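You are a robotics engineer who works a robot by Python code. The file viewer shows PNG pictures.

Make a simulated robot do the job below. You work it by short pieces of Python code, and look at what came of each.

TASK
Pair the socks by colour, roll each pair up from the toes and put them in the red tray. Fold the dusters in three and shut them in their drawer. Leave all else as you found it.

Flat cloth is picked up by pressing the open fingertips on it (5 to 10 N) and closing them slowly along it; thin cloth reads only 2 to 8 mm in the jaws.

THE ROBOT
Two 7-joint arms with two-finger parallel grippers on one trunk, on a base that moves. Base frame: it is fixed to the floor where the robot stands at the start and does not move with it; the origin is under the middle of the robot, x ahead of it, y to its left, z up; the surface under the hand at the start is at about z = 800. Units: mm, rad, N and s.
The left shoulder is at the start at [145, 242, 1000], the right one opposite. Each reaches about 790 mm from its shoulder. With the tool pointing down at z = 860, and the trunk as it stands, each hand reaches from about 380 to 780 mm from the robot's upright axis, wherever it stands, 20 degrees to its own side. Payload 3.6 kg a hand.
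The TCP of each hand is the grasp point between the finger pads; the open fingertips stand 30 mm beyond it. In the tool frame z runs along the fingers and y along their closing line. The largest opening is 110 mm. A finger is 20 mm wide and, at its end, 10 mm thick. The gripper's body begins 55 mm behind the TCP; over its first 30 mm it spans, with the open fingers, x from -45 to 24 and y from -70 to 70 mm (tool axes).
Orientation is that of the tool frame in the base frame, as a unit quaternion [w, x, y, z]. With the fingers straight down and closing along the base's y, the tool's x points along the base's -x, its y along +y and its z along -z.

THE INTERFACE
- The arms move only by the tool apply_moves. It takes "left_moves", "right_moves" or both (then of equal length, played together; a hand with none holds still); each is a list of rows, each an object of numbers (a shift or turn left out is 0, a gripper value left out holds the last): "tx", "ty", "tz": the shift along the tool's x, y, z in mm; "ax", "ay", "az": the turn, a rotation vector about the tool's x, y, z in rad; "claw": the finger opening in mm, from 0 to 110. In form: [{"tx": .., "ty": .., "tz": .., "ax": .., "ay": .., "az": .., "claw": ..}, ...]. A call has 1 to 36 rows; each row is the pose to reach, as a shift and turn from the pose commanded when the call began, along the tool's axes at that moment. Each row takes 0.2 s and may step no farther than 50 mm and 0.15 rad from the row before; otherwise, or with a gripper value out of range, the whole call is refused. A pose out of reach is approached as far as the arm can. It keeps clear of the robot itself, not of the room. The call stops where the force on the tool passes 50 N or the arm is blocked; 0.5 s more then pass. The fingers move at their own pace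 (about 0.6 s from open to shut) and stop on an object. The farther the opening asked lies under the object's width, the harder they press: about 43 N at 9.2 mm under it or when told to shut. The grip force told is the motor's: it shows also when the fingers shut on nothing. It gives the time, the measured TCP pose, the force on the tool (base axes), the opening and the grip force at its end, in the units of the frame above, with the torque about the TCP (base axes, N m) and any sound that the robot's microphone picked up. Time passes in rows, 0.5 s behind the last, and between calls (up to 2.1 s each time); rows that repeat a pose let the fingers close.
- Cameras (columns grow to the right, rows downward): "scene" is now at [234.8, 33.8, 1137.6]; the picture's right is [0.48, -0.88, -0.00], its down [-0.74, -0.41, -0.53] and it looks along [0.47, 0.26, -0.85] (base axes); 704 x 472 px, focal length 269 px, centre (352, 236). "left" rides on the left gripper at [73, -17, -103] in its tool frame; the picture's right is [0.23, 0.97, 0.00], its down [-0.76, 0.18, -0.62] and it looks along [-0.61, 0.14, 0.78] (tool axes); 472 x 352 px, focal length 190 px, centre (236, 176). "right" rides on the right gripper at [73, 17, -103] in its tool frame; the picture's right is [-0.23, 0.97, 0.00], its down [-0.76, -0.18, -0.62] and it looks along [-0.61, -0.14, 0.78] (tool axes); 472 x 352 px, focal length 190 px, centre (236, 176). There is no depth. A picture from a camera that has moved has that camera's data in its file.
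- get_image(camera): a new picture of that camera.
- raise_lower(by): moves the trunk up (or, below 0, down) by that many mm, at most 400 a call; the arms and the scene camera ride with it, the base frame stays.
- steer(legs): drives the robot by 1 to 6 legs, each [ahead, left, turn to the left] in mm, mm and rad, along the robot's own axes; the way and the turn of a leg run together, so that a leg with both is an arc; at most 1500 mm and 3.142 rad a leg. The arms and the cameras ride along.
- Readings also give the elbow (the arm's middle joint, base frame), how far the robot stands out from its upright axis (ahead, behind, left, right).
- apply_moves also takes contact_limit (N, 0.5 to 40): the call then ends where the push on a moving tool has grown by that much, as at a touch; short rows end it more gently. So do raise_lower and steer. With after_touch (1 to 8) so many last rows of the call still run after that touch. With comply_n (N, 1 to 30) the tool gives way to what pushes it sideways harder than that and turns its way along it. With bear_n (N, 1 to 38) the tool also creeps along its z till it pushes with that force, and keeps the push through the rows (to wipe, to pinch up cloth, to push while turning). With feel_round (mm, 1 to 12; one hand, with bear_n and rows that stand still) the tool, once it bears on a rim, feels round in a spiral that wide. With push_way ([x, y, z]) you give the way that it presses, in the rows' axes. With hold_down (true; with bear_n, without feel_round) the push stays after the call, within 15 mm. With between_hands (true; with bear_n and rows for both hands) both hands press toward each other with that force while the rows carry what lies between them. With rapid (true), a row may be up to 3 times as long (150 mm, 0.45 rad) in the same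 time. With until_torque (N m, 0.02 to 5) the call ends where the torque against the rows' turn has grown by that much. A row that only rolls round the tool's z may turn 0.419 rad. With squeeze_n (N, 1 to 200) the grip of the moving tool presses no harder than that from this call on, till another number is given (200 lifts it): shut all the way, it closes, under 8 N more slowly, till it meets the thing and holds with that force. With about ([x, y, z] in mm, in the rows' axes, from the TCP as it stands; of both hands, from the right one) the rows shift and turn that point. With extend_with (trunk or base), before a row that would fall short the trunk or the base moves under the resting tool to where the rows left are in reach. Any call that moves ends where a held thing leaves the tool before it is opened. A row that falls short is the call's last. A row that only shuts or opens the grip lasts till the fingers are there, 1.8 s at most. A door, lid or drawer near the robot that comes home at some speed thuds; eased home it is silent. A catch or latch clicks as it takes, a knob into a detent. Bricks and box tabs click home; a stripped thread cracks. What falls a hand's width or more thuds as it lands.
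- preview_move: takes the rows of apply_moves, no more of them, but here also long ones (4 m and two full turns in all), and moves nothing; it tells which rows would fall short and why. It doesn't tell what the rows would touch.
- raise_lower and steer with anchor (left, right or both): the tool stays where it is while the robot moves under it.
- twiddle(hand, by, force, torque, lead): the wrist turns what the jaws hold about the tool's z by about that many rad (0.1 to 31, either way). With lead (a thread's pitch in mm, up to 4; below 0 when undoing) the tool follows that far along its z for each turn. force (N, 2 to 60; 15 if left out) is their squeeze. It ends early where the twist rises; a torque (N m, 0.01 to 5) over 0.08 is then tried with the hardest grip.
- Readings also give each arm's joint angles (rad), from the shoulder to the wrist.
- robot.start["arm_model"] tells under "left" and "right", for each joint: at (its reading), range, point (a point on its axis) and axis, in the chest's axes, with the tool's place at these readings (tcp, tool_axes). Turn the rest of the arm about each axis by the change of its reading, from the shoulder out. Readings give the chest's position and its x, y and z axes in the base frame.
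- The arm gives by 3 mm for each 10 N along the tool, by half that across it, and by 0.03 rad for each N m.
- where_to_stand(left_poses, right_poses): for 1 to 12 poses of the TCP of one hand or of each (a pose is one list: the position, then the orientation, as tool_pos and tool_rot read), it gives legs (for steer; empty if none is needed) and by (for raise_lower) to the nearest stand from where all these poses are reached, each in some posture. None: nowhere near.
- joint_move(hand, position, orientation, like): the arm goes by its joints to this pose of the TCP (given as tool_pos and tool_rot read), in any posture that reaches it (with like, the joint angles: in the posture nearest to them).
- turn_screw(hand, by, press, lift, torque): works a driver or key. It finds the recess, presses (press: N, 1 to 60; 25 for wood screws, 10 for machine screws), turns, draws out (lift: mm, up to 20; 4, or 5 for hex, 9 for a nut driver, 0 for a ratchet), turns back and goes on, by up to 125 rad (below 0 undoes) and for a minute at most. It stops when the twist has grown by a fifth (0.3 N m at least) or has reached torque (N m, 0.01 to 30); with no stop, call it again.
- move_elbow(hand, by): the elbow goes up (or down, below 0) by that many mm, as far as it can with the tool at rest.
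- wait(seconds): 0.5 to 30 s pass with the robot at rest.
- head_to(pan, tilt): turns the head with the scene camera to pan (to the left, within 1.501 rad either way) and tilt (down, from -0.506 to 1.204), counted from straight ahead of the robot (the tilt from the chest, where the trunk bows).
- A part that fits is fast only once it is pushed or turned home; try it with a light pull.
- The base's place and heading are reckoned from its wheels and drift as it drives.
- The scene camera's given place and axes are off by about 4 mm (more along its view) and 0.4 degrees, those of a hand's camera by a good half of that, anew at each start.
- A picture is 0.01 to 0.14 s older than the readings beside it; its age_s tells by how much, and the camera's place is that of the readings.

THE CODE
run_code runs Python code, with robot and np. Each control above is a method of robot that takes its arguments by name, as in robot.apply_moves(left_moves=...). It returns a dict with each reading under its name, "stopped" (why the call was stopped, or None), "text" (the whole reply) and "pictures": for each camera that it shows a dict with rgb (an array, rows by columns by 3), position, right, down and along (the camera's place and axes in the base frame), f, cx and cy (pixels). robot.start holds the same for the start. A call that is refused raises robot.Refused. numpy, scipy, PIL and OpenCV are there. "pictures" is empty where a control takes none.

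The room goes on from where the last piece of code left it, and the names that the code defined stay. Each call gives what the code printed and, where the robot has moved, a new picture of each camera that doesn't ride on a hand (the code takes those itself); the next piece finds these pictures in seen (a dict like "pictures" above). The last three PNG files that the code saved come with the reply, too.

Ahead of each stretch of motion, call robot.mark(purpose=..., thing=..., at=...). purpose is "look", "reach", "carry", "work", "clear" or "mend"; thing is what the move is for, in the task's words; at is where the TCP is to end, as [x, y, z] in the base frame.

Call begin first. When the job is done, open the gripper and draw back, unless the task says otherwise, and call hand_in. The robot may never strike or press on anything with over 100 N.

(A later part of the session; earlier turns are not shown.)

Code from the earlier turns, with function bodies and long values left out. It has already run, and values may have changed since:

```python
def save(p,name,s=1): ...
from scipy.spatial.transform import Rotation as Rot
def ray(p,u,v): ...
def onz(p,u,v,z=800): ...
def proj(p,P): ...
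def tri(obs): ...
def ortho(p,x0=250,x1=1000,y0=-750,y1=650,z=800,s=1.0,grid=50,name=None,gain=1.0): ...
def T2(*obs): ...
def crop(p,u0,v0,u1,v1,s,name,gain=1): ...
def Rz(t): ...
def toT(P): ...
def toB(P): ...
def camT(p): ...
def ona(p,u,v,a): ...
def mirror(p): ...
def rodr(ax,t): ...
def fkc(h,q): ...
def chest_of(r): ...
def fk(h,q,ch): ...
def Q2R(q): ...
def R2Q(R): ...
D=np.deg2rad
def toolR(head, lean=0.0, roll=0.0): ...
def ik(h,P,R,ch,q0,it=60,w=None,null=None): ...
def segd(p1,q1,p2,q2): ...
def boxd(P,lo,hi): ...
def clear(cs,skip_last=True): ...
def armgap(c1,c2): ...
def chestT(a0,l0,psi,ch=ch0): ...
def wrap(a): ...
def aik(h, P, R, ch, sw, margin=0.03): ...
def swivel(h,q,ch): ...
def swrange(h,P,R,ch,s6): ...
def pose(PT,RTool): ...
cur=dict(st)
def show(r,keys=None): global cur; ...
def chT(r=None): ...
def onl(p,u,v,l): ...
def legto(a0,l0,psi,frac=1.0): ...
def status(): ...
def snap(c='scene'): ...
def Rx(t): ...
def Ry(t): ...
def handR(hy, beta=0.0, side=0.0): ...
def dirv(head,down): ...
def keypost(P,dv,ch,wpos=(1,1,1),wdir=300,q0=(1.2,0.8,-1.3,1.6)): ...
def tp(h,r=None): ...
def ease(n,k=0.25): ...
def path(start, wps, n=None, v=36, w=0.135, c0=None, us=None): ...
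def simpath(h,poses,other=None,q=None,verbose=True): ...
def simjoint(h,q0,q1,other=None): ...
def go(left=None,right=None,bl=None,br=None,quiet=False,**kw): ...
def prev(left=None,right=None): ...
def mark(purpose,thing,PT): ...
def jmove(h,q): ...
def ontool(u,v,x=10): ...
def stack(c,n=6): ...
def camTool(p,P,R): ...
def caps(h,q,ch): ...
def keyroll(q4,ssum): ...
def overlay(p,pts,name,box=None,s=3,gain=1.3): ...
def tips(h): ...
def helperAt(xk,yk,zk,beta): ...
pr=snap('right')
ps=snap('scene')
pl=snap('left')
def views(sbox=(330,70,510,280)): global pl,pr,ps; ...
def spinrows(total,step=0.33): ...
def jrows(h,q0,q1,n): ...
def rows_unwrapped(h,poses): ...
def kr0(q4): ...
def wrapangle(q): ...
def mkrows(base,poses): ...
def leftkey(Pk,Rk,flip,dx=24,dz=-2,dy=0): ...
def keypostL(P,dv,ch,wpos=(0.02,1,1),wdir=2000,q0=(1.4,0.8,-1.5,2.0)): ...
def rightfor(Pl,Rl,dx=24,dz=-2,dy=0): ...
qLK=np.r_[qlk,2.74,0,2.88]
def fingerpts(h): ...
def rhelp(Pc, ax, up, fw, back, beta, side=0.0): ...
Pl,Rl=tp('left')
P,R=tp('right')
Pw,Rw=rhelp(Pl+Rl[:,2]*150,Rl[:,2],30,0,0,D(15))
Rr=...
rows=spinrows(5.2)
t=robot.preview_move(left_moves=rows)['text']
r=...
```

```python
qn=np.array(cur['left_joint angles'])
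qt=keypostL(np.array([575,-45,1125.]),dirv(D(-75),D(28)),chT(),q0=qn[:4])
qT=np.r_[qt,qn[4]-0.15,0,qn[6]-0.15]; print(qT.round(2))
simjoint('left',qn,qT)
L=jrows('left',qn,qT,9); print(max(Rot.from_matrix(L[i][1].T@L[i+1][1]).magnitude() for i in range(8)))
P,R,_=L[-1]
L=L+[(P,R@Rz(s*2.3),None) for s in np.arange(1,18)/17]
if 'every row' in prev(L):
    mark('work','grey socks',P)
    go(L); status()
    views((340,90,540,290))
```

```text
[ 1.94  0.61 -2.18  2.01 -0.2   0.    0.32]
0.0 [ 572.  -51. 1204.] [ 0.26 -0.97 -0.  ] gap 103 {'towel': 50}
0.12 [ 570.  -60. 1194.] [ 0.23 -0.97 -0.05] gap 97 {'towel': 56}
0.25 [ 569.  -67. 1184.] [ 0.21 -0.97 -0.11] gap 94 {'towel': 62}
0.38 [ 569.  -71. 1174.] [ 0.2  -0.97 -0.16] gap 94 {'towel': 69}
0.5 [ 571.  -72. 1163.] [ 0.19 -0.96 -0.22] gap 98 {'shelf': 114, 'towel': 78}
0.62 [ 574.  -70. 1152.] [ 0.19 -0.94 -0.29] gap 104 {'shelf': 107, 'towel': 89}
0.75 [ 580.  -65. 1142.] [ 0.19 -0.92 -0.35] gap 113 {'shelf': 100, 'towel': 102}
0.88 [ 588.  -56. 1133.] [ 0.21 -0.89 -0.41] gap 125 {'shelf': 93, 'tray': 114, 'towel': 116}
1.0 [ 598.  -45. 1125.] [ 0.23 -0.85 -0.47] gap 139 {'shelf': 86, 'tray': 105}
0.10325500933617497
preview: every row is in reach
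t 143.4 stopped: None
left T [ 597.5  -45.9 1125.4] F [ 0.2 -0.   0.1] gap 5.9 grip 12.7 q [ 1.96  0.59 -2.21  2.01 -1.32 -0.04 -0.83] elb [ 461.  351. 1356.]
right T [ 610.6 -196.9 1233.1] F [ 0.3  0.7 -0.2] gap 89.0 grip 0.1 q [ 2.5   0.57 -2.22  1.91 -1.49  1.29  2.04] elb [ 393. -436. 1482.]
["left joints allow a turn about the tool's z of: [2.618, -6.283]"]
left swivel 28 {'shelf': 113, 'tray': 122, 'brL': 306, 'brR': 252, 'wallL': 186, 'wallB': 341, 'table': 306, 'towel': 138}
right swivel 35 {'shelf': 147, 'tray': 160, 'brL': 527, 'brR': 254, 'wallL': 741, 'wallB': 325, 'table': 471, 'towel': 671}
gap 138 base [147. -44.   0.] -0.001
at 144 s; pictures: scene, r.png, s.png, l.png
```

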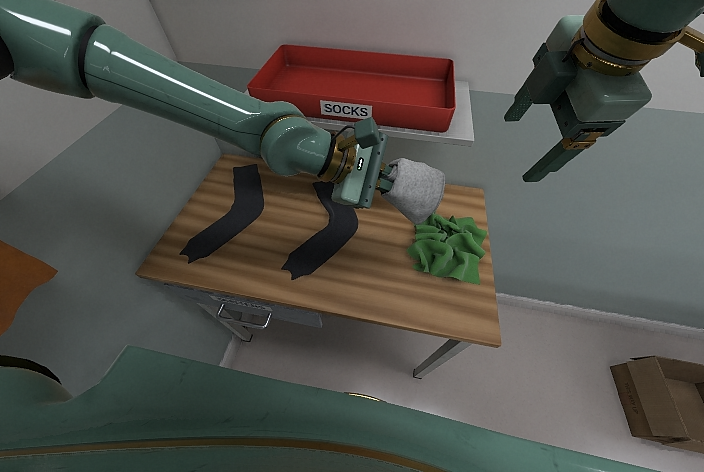

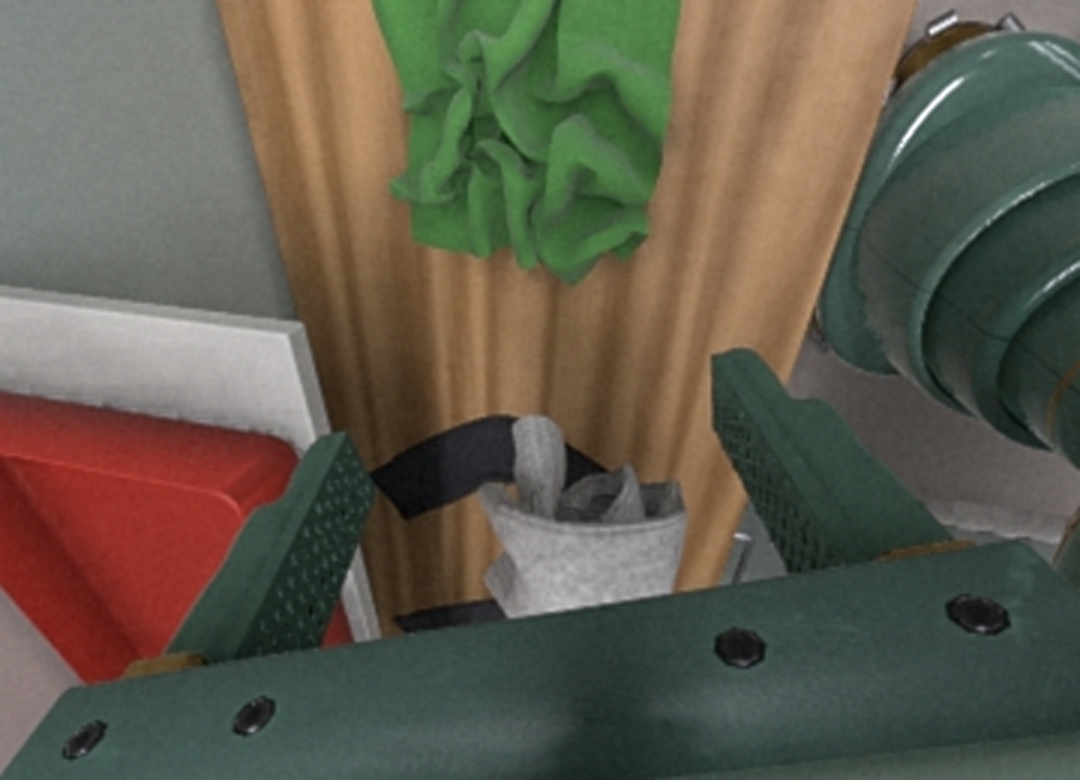

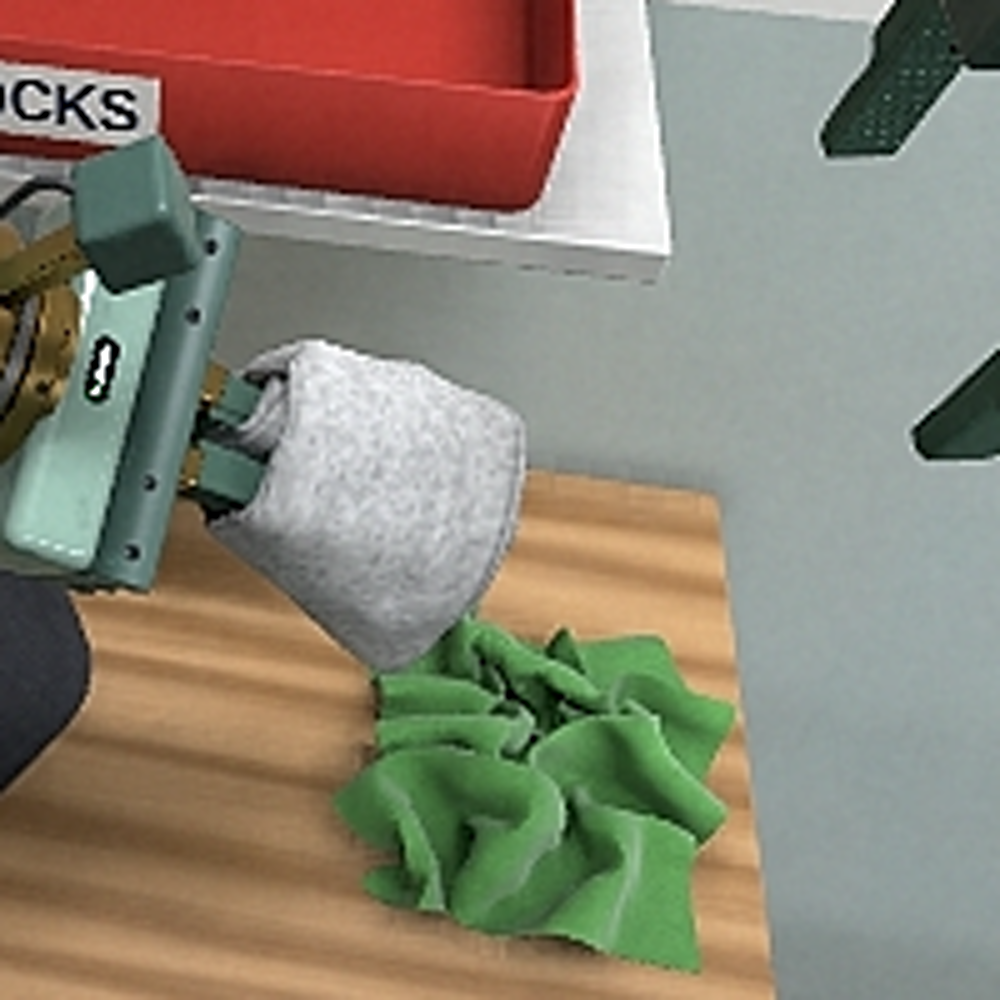

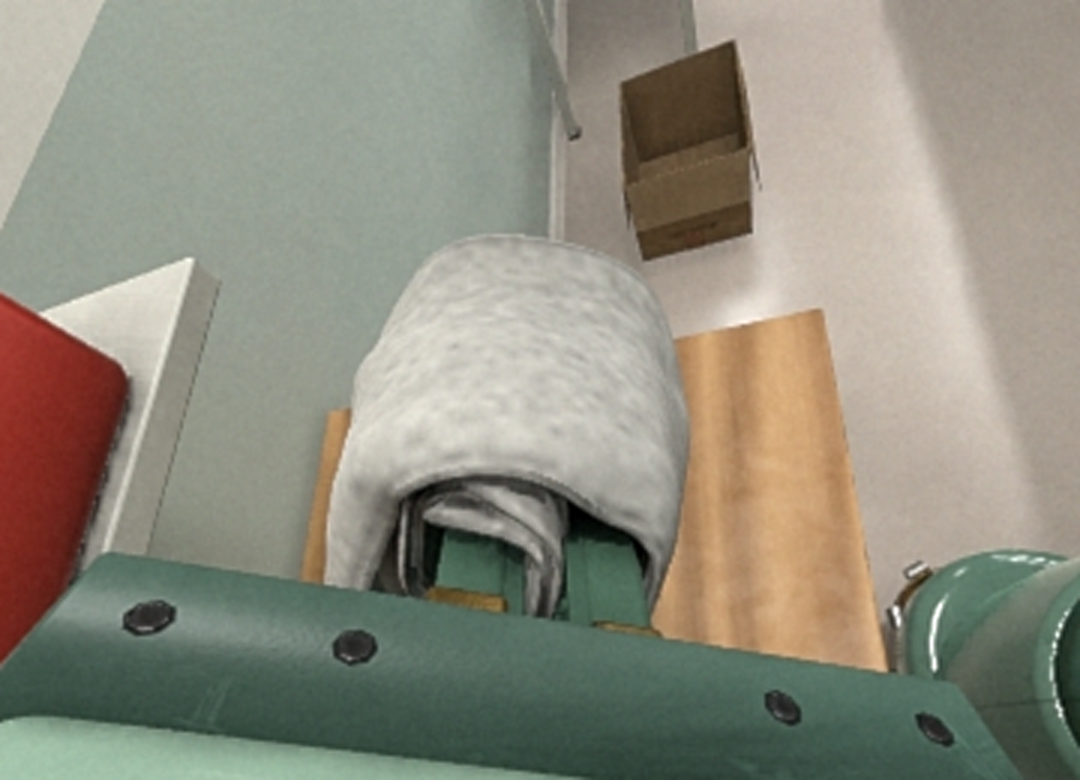

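```python
Pl,Rl=tp('left')
Pw,Rw=rhelp(Pl+Rl[:,2]*112,Rl[:,2],12,0,0,D(8)); print(Pw.round(),Rw.round(2))
Rr=path(tp('right'),[(Pw,Rw,104)],c0=89,v=25)
simpath('right',Rr)
if 'every row' in prev(None,Rr):
    mark('reach','grey socks',Pw)
    go(None,Rr); status()
    views((340,90,540,290))
```

```text
[ 625. -147. 1084.] [[ 0.23 -0.97  0.01]
 [-0.85 -0.19  0.48]
 [-0.47 -0.12 -0.87]]
sim right 8 rows err 0.0 gap 63 {'shelf': 53, 'tray': 79} qend [ 1.94  0.64 -2.09  1.76 -1.28  0.91  1.93]
preview: every row is in reach
t 146.4 stopped: None
left T [ 597.6  -46.2 1124.7] F [-0.1 -0.1  0. ] gap 5.9 grip 12.4 q [ 1.96  0.59 -2.21  2.01 -1.32 -0.04 -0.83] elb [ 461.  351. 1355.]
right T [ 623.8 -147.7 1083.8] F [ 0.1 -0.2 -0.7] gap 103.8 grip 0.1 q [ 1.93  0.65 -2.08  1.77 -1.3   0.92  1.94] elb [ 455. -456. 1348.]
["right joints allow a turn about the tool's z of: [1.396, -4.887]"]
left swivel 28 {'shelf': 113, 'tray': 122, 'brL': 306, 'brR': 252, 'wallL': 187, 'wallB': 341, 'table': 305, 'towel': 138}
right swivel 22 {'shelf': 54, 'tray': 80, 'brL': 462, 'brR': 166, 'wallL': 724, 'wallB': 289, 'table': 321, 'towel': 657}
gap 64 base [147. -44.   0.] -0.001
at 146 s; pictures: scene, r.png, s.png, l.png
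```

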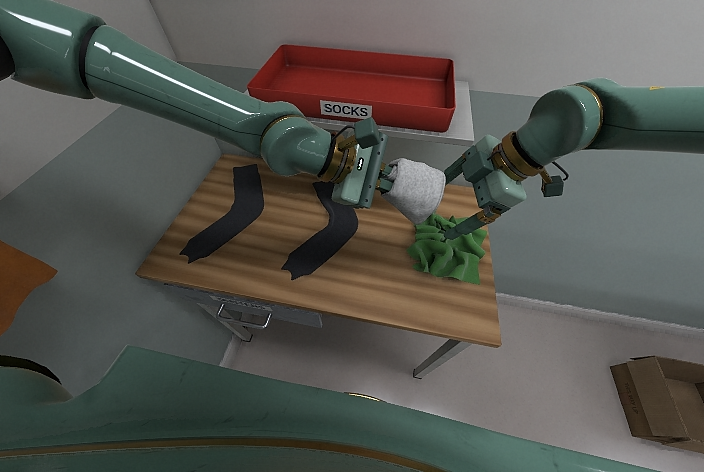

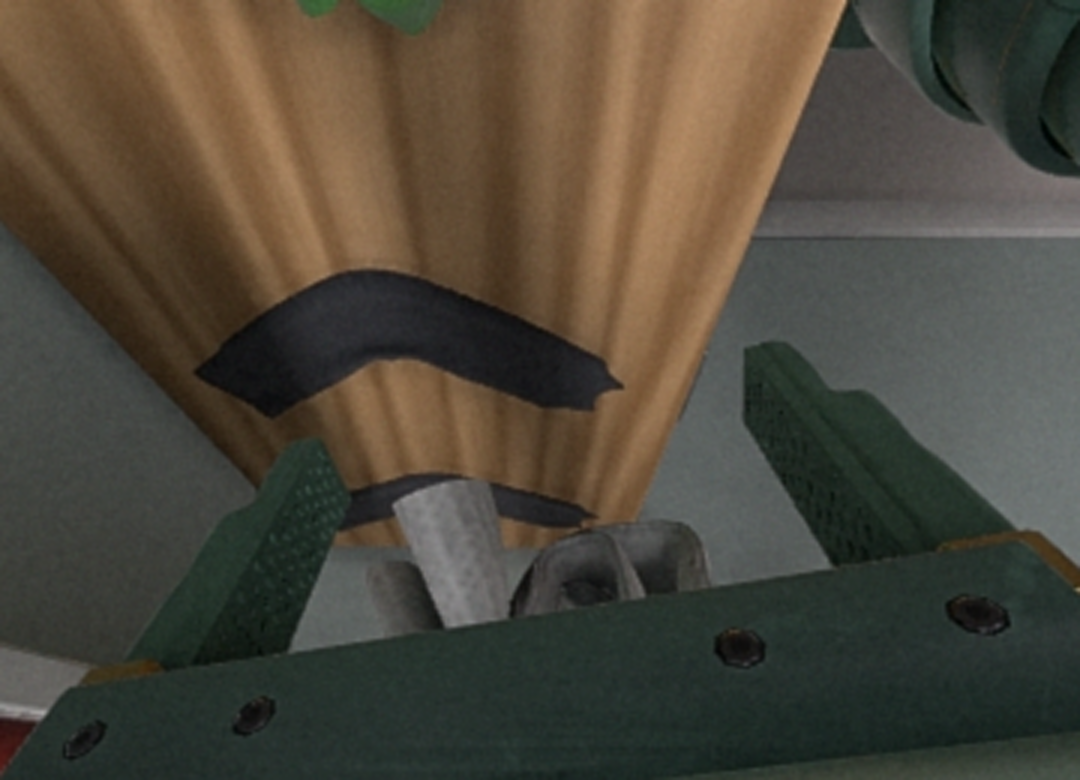

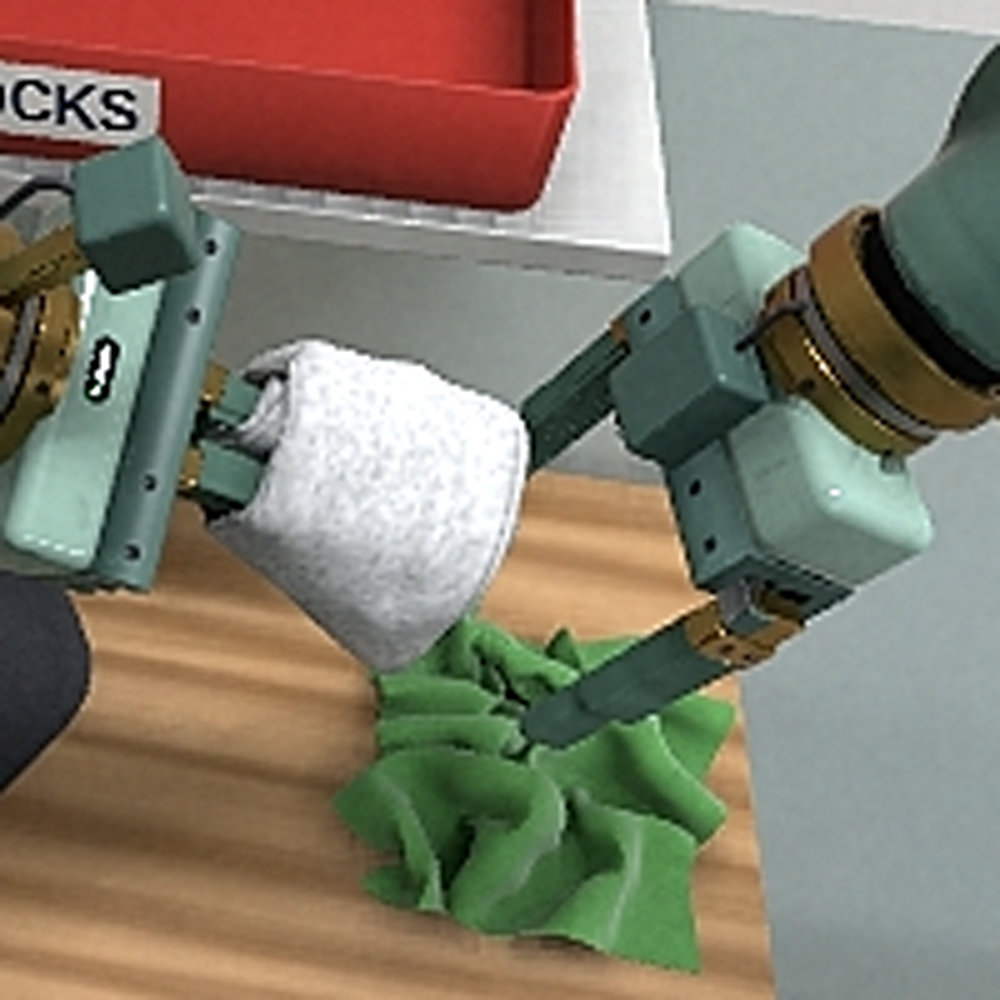

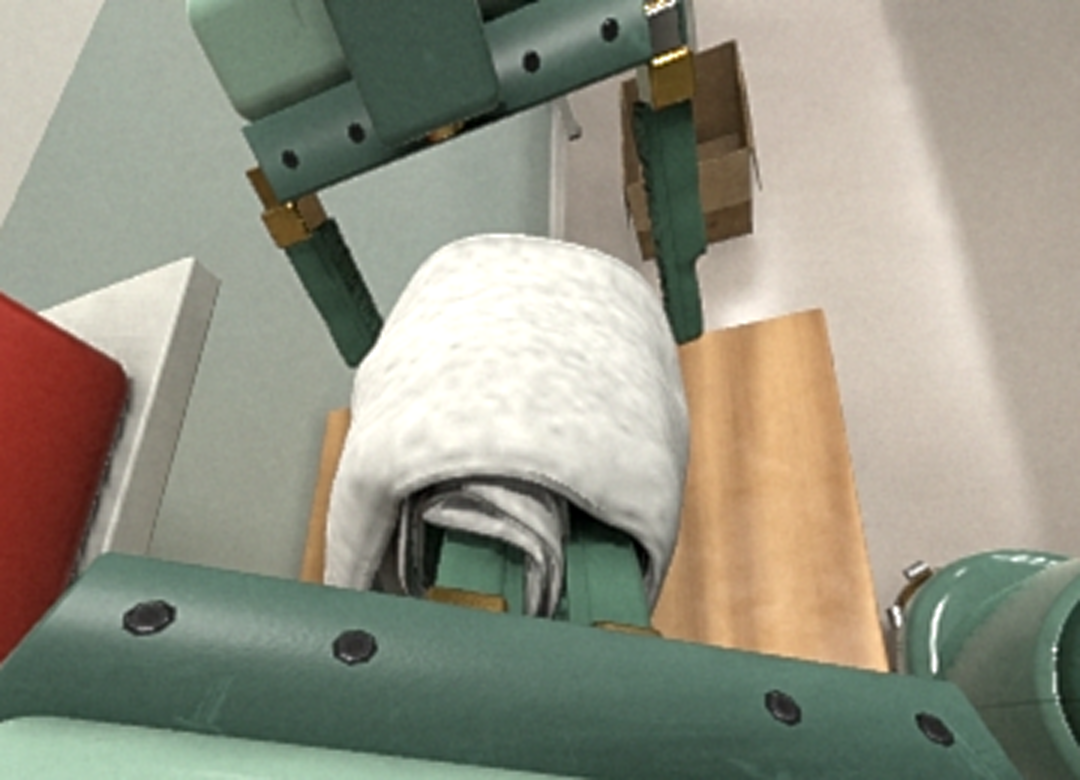

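```python
CR=camTool(pr,*tp('right')); CL=camTool(pl,*tp('left'))
def camAt(Ct,P,R):
    o=dict(Ct); o['position']=P+R@Ct['position']
    for k in ('right','down','along'): o[k]=R@Ct[k]
    return o
Rold=np.array([[0.26,-0.93,0.25],[-0.97,-0.25,0.07],[0,-0.26,-0.97]]); Rold=rhelp(np.zeros(3),dirv(D(-75),0),0,0,0,D(15))[1]
c_old=camAt(CR,np.array([610.6,-196.9,1233.1]),Rold); c_new=camT(pr)
def c3(u,v): return (60+u/3,v/3)
ax=Rl[:,2]; f=np.cross([0,0,1.],ax); f/=np.linalg.norm(f); u=np.cross(ax,f); K=np.c_[ax,f,u]
for nm,a,b in [('inner cuff',(540,417),(455,480)),('bottom rim',(625,465),(600,530)),('near rim',(680,484),(690,528))]:
    X,e=tri([(c_old,*c3(*a)),(c_new,*c3(*b))]); print(nm,X.round(),(K.T@(X-Pl)).round(),np.round(e,1))
X,e=tri([(camT(ps),340+385/5,90+670/5),(c_new,*c3(690,528))]); print('near rim',(K.T@(X-Pl)).round(),e)
X,e=tri([(camT(ps),340+523/5,90+420/5),(camT(pl),*c3(490,235))]); print('top rim',(K.T@(X-Pl)).round(),e)
overlay(stack('right',3),[],'r.png',(160,140,320,230),8,2.0)
```

```text
inner cuff [ 647. -110. 1060.] [ 96.  31. -23.] [0.3 0.3]
bottom rim [ 599.  -92. 1068.] [ 67. -11. -30.] [2.5 2.5]
near rim [ 567.  -81. 1062.] [ 53. -39. -44.] [2.2 2.2]
near rim [ 55. -35. -39.] [1.6815246845349423, 1.6815246845352]
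top rim [40. -9. 49.] [4.213736769712999, 4.213736769713273]
at 146 s; pictures: r.png
```

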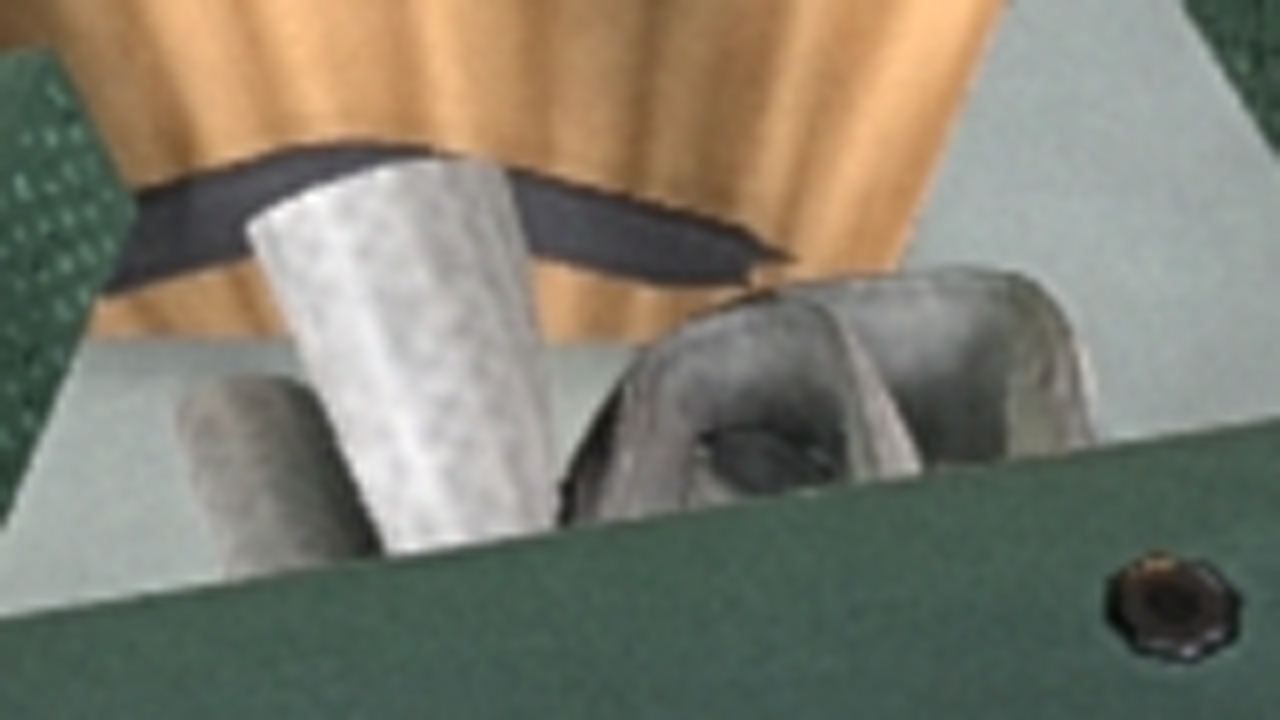

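```python
qn=np.array(cur['left_joint angles']); P,R=tp('left')
qmid=qn.copy(); qmid[4]+=1.05; qmid[6]+=1.05
qlev=np.r_[qLK[:4],qmid[4]+0.3,0,qmid[6]+0.3]
La=[(P,R@Rz(-s*2.1),None) for s in np.arange(1,16)/15]
ch=chT(); p0,r0,_,_=fk('left',qmid,ch); Pm,Rm,_=La[-1]
Lb=[]
for s in np.arange(1,11)/10:
    p,r_,_,_=fk('left',qmid+(qlev-qmid)*s,ch); Lb.append((p+(Pm-p0),Rm@r0.T@r_,None))
L=La+Lb
Pl2,Rl2,_,_=fk('left',qLK,ch)
def Kframe(ax):
    f=np.cross([0,0,1.],ax); f/=np.linalg.norm(f); return np.c_[ax,f,np.cross(ax,f)]
def rcoax(Pl_,ax,along,fw,up,th):
    # right hand facing the key; th = how far its x axis is rolled from straight up toward the robot
    K=Kframe(ax); z=-ax; x=K[:,2]*np.cos(th)-K[:,1]*np.sin(th)
    return Pl_+K@[along,fw,up],np.c_[x,np.cross(z,x),z]
Pw,Rw=rcoax(Pl2,Rl2[:,2],135,22,-45,0.0); print(Pw.round())
P1,R1=tp('right')
Rr=path((P1,R1),[((P1+Pw)/2+[0,-30,0],Rot.from_rotvec(0.5*Rot.from_matrix(Rw@R1.T).as_rotvec()).as_matrix()@R1,80),(Pw,Rw,64)],c0=104,n=len(L))
for X in (L,Rr): print(max(Rot.from_matrix(X[i][1].T@X[i+1][1]).magnitude() for i in range(len(L)-1)))
qr=simpath('right',Rr); 
prev(L,Rr)
```

```text
[ 629. -177. 1160.]
0.14000000000000018
0.14923659651907084
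sim right 25 rows err 0.0 gap 65 {'shelf': 56, 'tray': 82} qend [ 1.05  0.73 -1.    1.37 -0.93  1.58 -1.99]
preview: every row is in reach
at 146 s; pictures: scene
```

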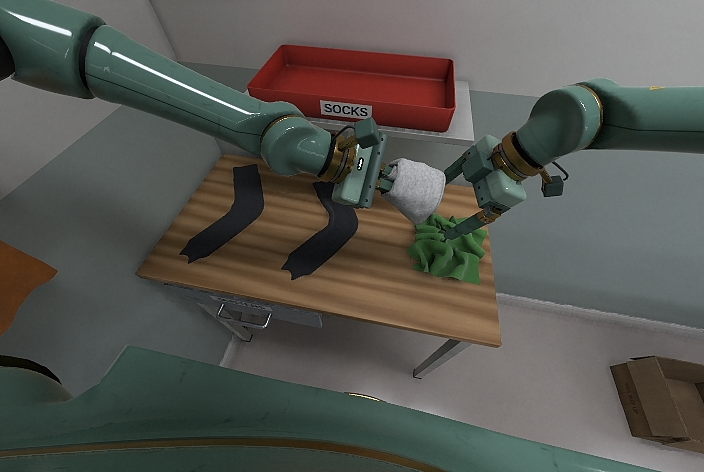

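```python
Pw,Rw=rcoax(Pl2,Rl2[:,2],140,22,-45,np.pi)
Rr=path((P1,R1),[(Pw,Rw,64)],c0=104,n=len(L))
qr=simpath('right',Rr)
if 'every row' in prev(L,Rr):
    mark('mend','grey socks',L[-1][0])
    go(L,Rr)
    qn=np.array(cur['left_joint angles']); back=5.55-(qn[4]+qn[6]); print(back)
    rows=spinrows(-back,0.38)
    t=robot.preview_move(left_moves=rows)['text']; print(t)
    if 'every row' in t:
        r=robot.apply_moves(left_moves=rows); show(r); status()
    views((340,60,540,290))
```

```text
sim right 25 rows err 0.0 gap 59 {'shelf': 52, 'tray': 80} qend [ 1.38  0.81 -1.56  1.36 -0.52  1.51  0.91]
preview: every row is in reach
t 151.7 stopped: None
left T [ 570.   -54.4 1207.6] F [-0.5 -0.6 -0.4] gap 5.8 grip 11.6 q [ 1.3   0.8  -1.45  2.13  0.06  0.02  0.48] elb [ 422.  401. 1209.]
right T [ 630.2 -181.2 1159.5] F [-0.8  0.7 -1.8] gap 64.6 grip 0.1 q [ 1.36  0.81 -1.53  1.37 -0.53  1.5   0.92] elb [ 426. -494. 1222.]
["left joints allow a turn about the tool's z of: [4.887, -4.014]", "right joints allow a turn about the tool's z of: [2.618, -4.189]"]
5.004
left hand would fall short: row 14, 15, 16, 17 (row 14: joint 3, 7 at its end (1 is at the shoulder); short by 1.0 mm and 0.279 rad; another posture of the arm reaches the last pose; with extend_with the robot looks for a place from which the rows are in reach)
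at 154 s; pictures: scene, r.png, s.png, l.png
```

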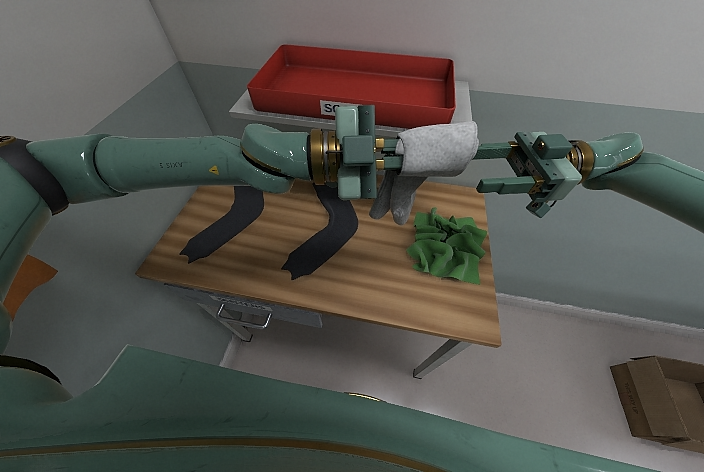

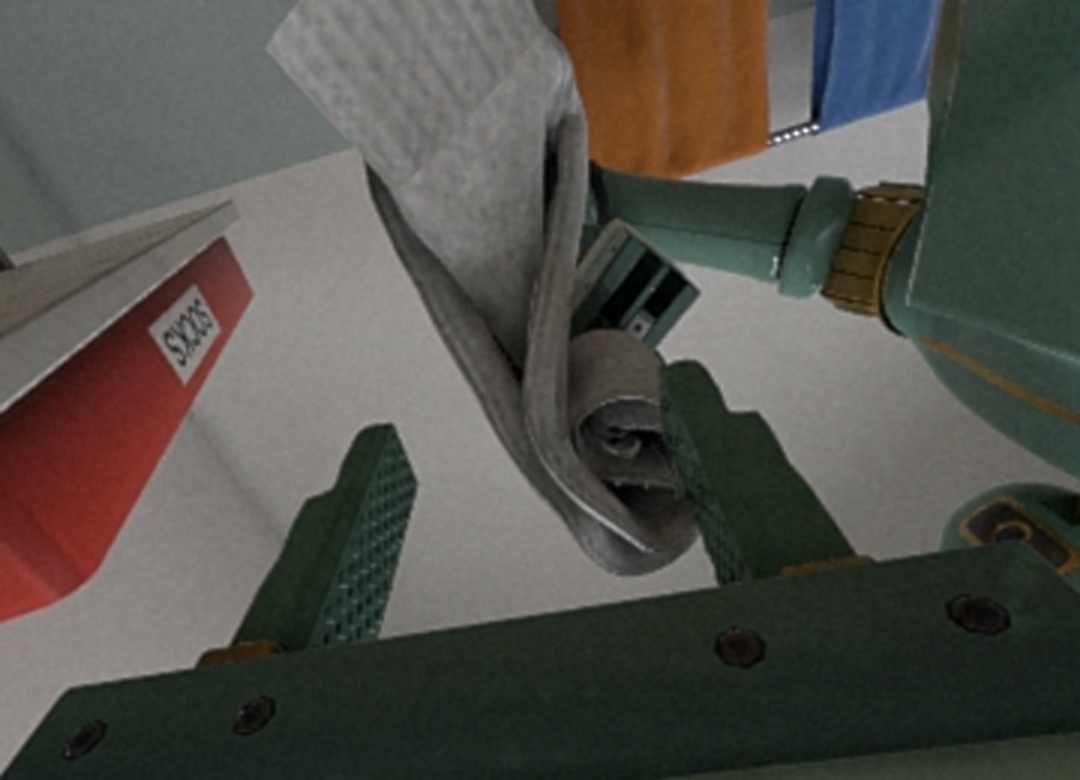

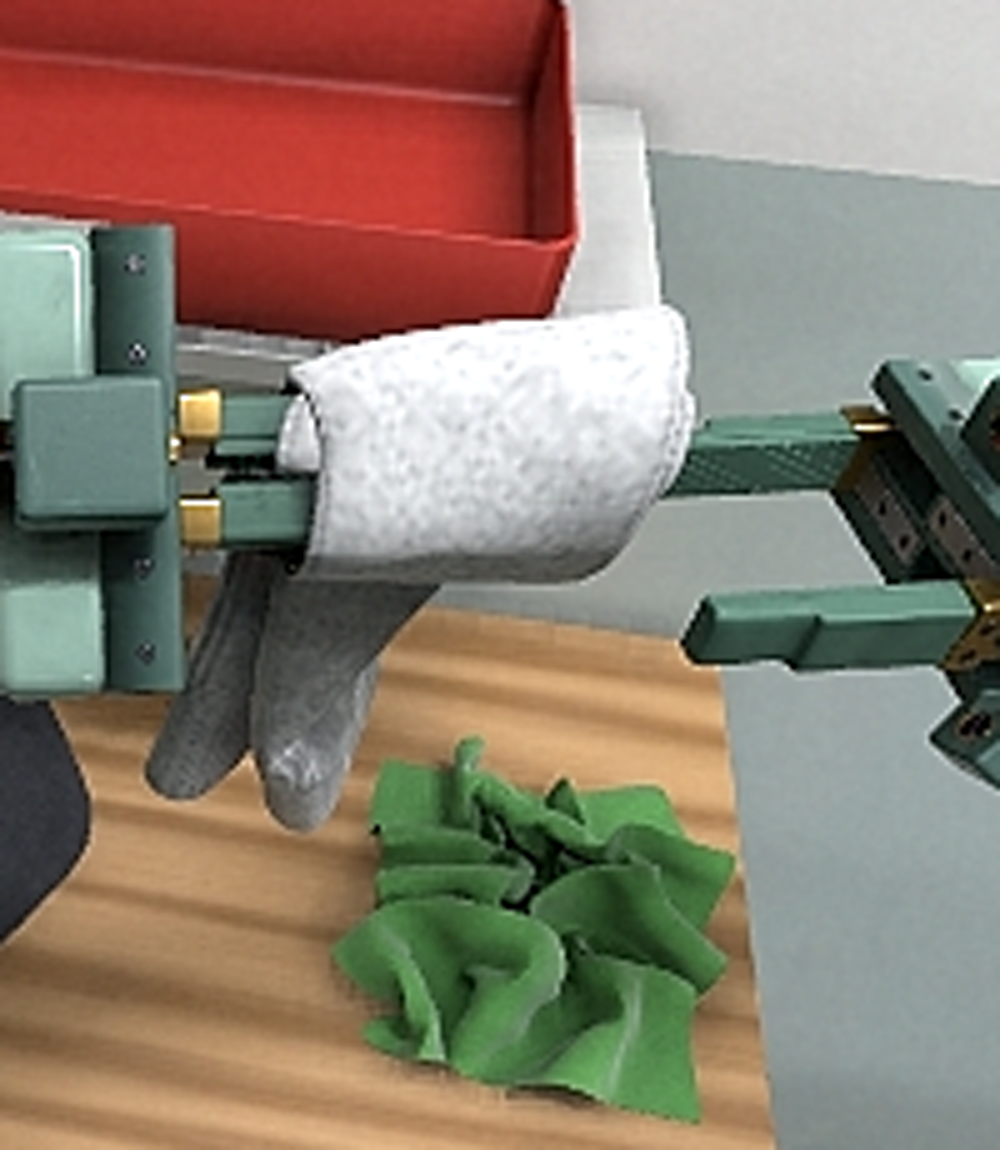

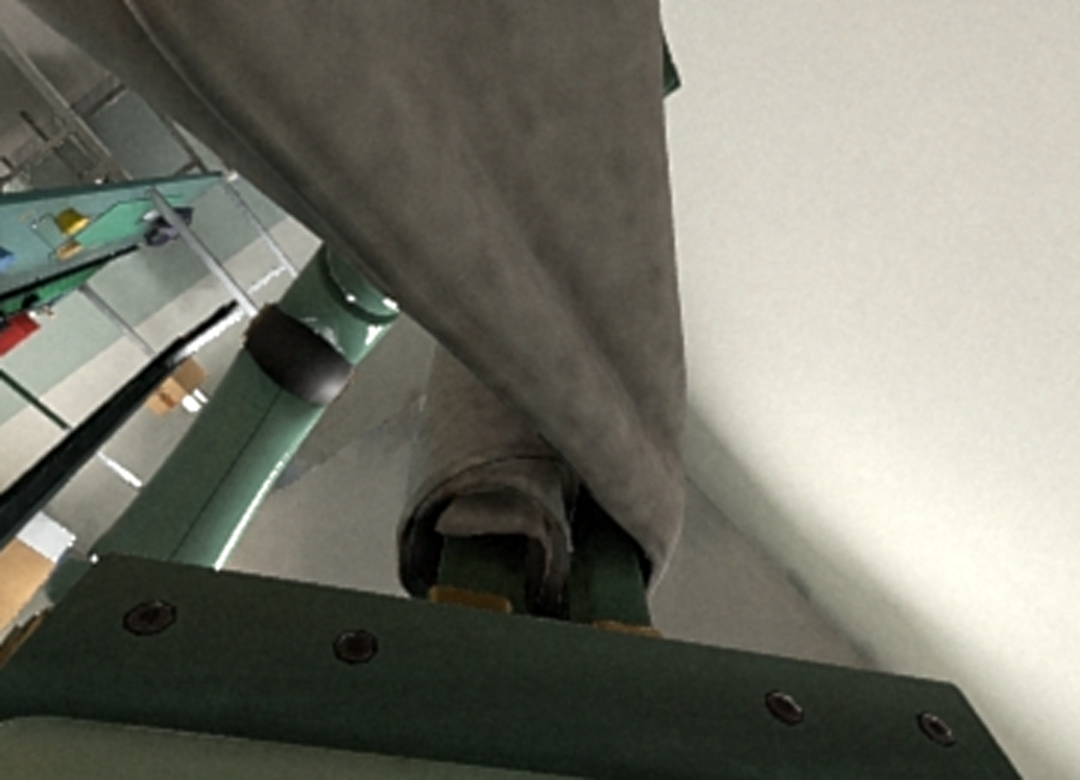

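```python
def spinposes(h,total,step=0.36,claw=None):
    q=np.array(cur[h+'_joint angles']); ch=chT(); P0,R0=tp(h); p0,r0,_,_=fk(h,q,ch); q2=q.copy(); q2[5]=0
    p,r_,_,_=fk(h,q2,ch); P=p+(P0-p0); R=R0@r0.T@r_
    n=int(np.ceil(abs(total)/step/0.8))
    return [(P,R,claw)]+[(P,R@Rz(total*s),claw) for s in ease(n,0.2)]
L=spinposes('left',-5.0)
t=prev(L)
if 'every row' in t:
    go(L); views((340,60,540,290))
```

```text
preview: every row is in reach
t 158.1 stopped: None
left T [ 573.6  -53.5 1206.8] F [-0.2 -0.5 -0.5] gap 5.4 grip 10.1 q [ 1.3   0.8  -1.45  2.13  2.59  0.    2.96] elb [ 422.  401. 1208.]
right T [ 630.4 -181.4 1159.2] F [-0.8  0.7 -2. ] gap 64.6 grip 0.1 q [ 1.36  0.81 -1.53  1.37 -0.53  1.5   0.92] elb [ 426. -494. 1221.]
["left joints allow a turn about the tool's z of: [6.283, -0.175]"]
at 160 s; pictures: scene, r.png, s.png, l.png
```

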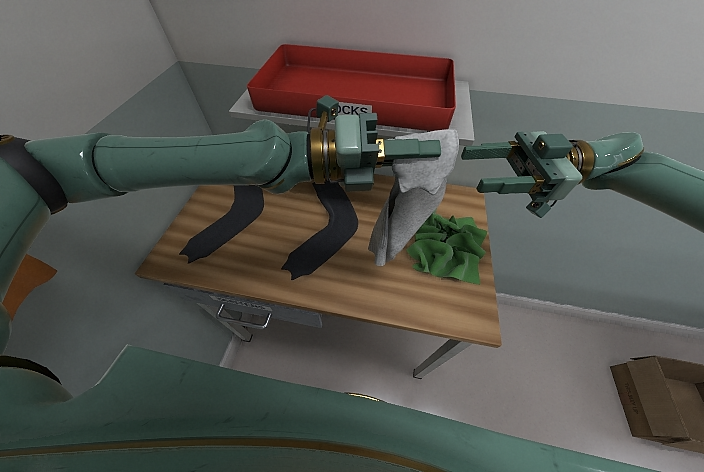

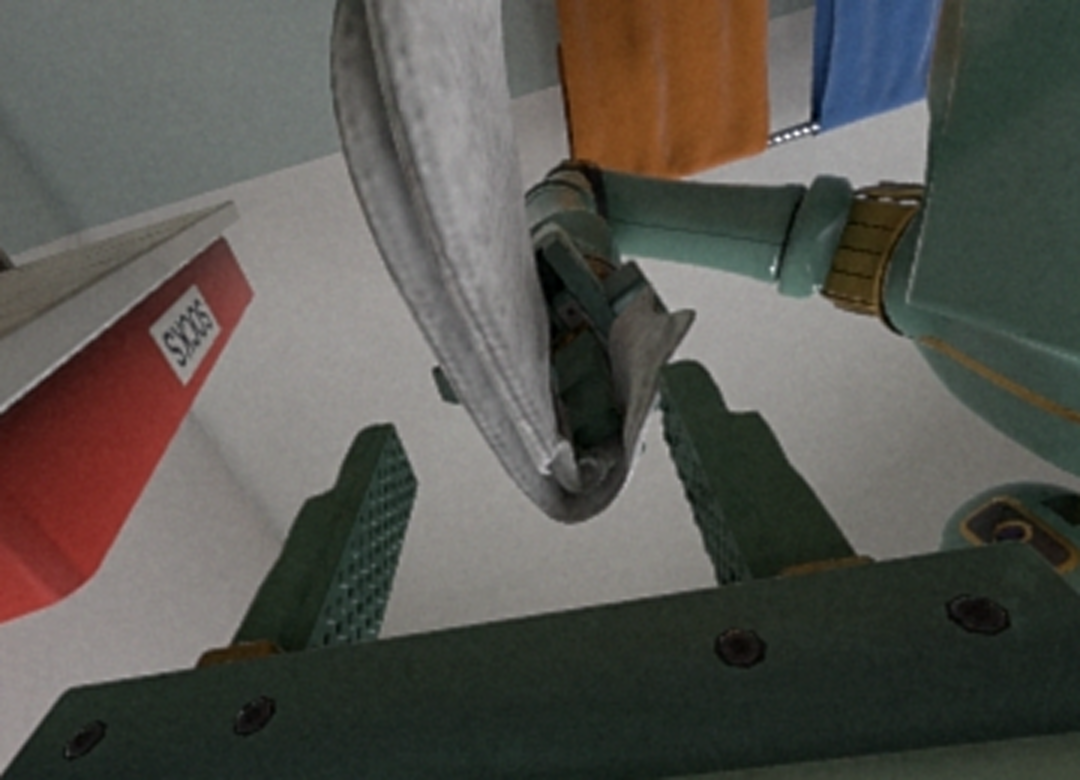

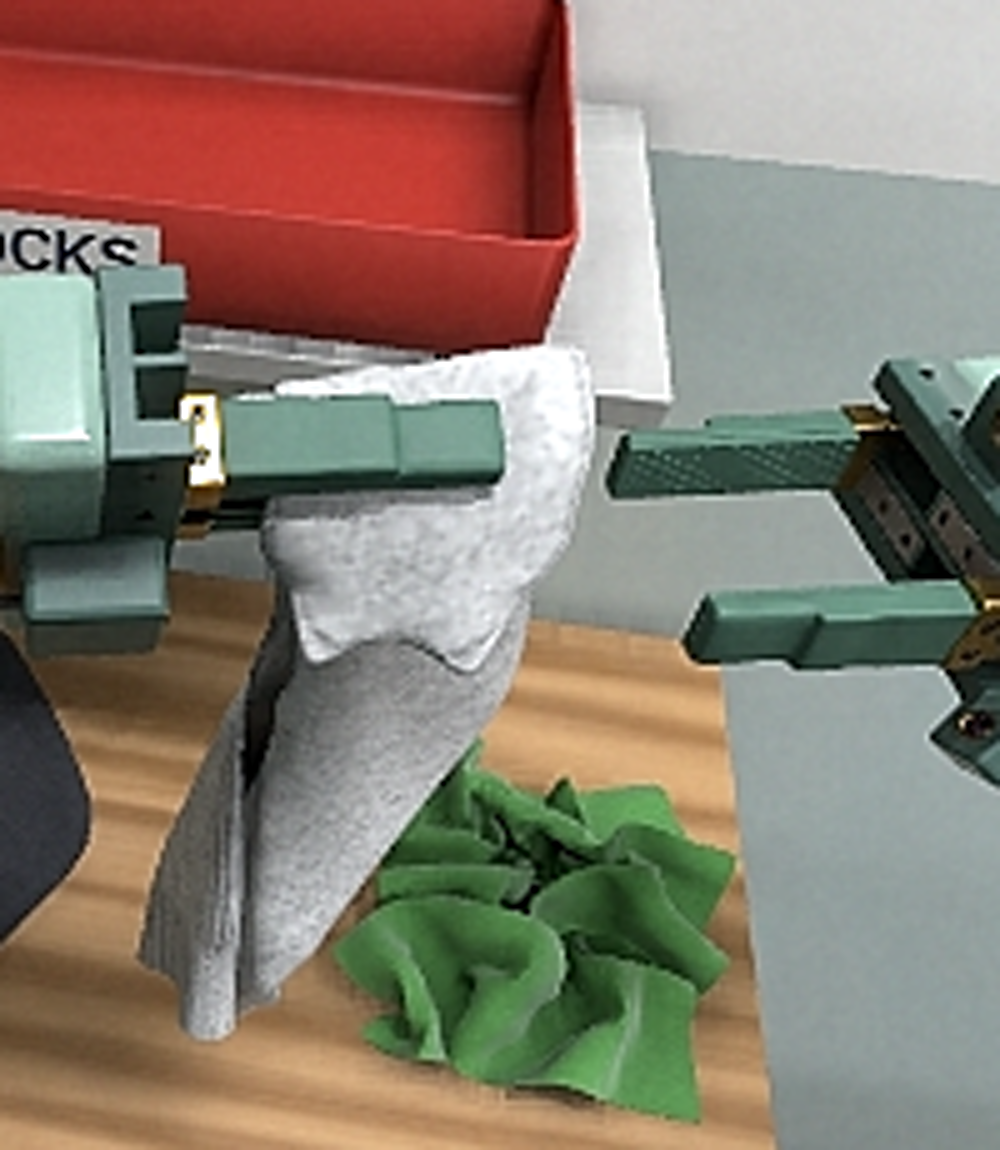

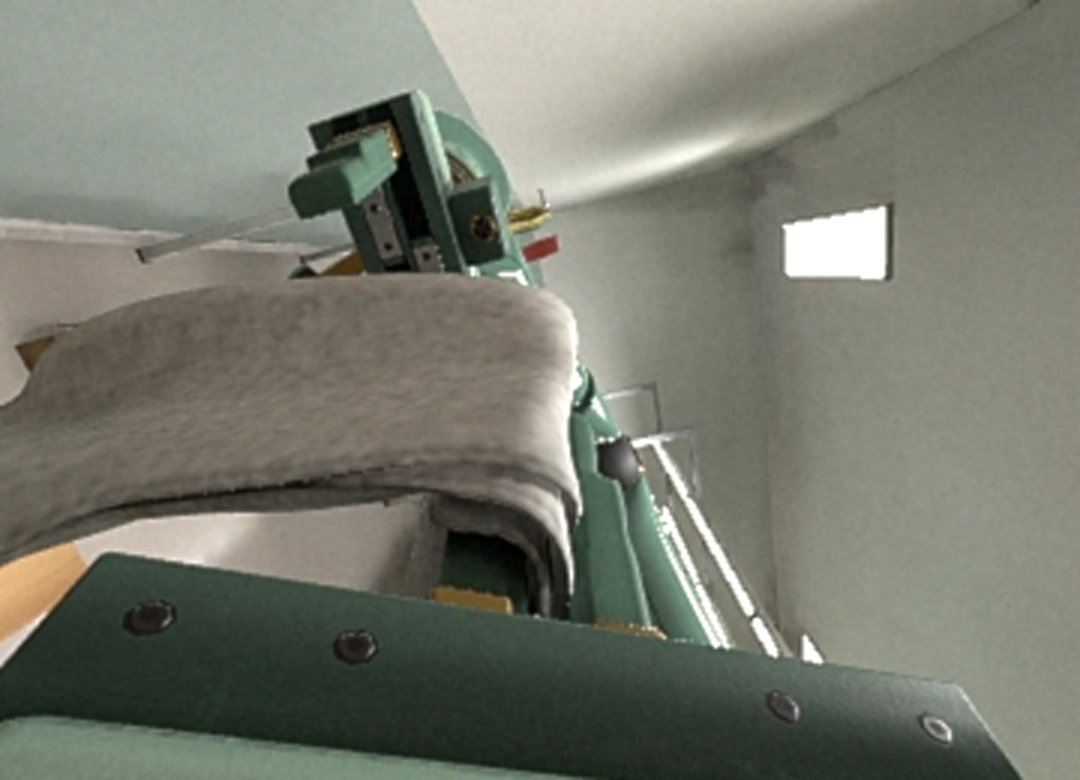

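```python
Pl,Rl=tp('left')
Pb,Rb=rcoax(Pl,Rl[:,2],34,24,-47,np.pi)
Rr=path(tp('right'),[(Pb,Rb,50)],c0=64,v=18)
if 'every row' in prev(None,Rr):
    mark('mend','grey socks',Pb)
    go(None,Rr)
    r=robot.apply_moves(right_moves=[dict(claw=2)],squeeze_n=12); show(r)
    views((340,60,540,290))
```

```text
preview: every row is in reach
t 161.9 stopped: None
left T [ 573.   -53.8 1207.1] F [-0.2 -0.7 -0.2] gap 5.4 grip 10.1 q [ 1.3   0.8  -1.45  2.13  2.59  0.    2.96] elb [ 422.  401. 1209.]
right T [ 605.   -81.  1160.5] F [-0.9  0.3 -1.8] gap 49.6 grip 0.2 q [ 1.37  0.68 -1.55  1.53 -0.42  1.14  1.08] elb [ 449. -462. 1216.]
["right joints allow a turn about the tool's z of: [2.618, -4.363]"]
t 167.2 stopped: None
left T [ 573.   -53.8 1207.1] F [-0.2 -0.8 -0.2] gap 5.4 grip 10.3 q [ 1.3   0.8  -1.45  2.13  2.59  0.    2.96] elb [ 422.  401. 1209.]
right T [ 605.   -81.  1160.6] F [-1.1  0.6 -1.6] gap 4.6 grip 15.2 q [ 1.36  0.68 -1.55  1.53 -0.43  1.14  1.07] elb [ 449. -462. 1216.]
["right joints allow a turn about the tool's z of: [2.618, -4.363]"]
at 167 s; pictures: scene, r.png, s.png, l.png
```

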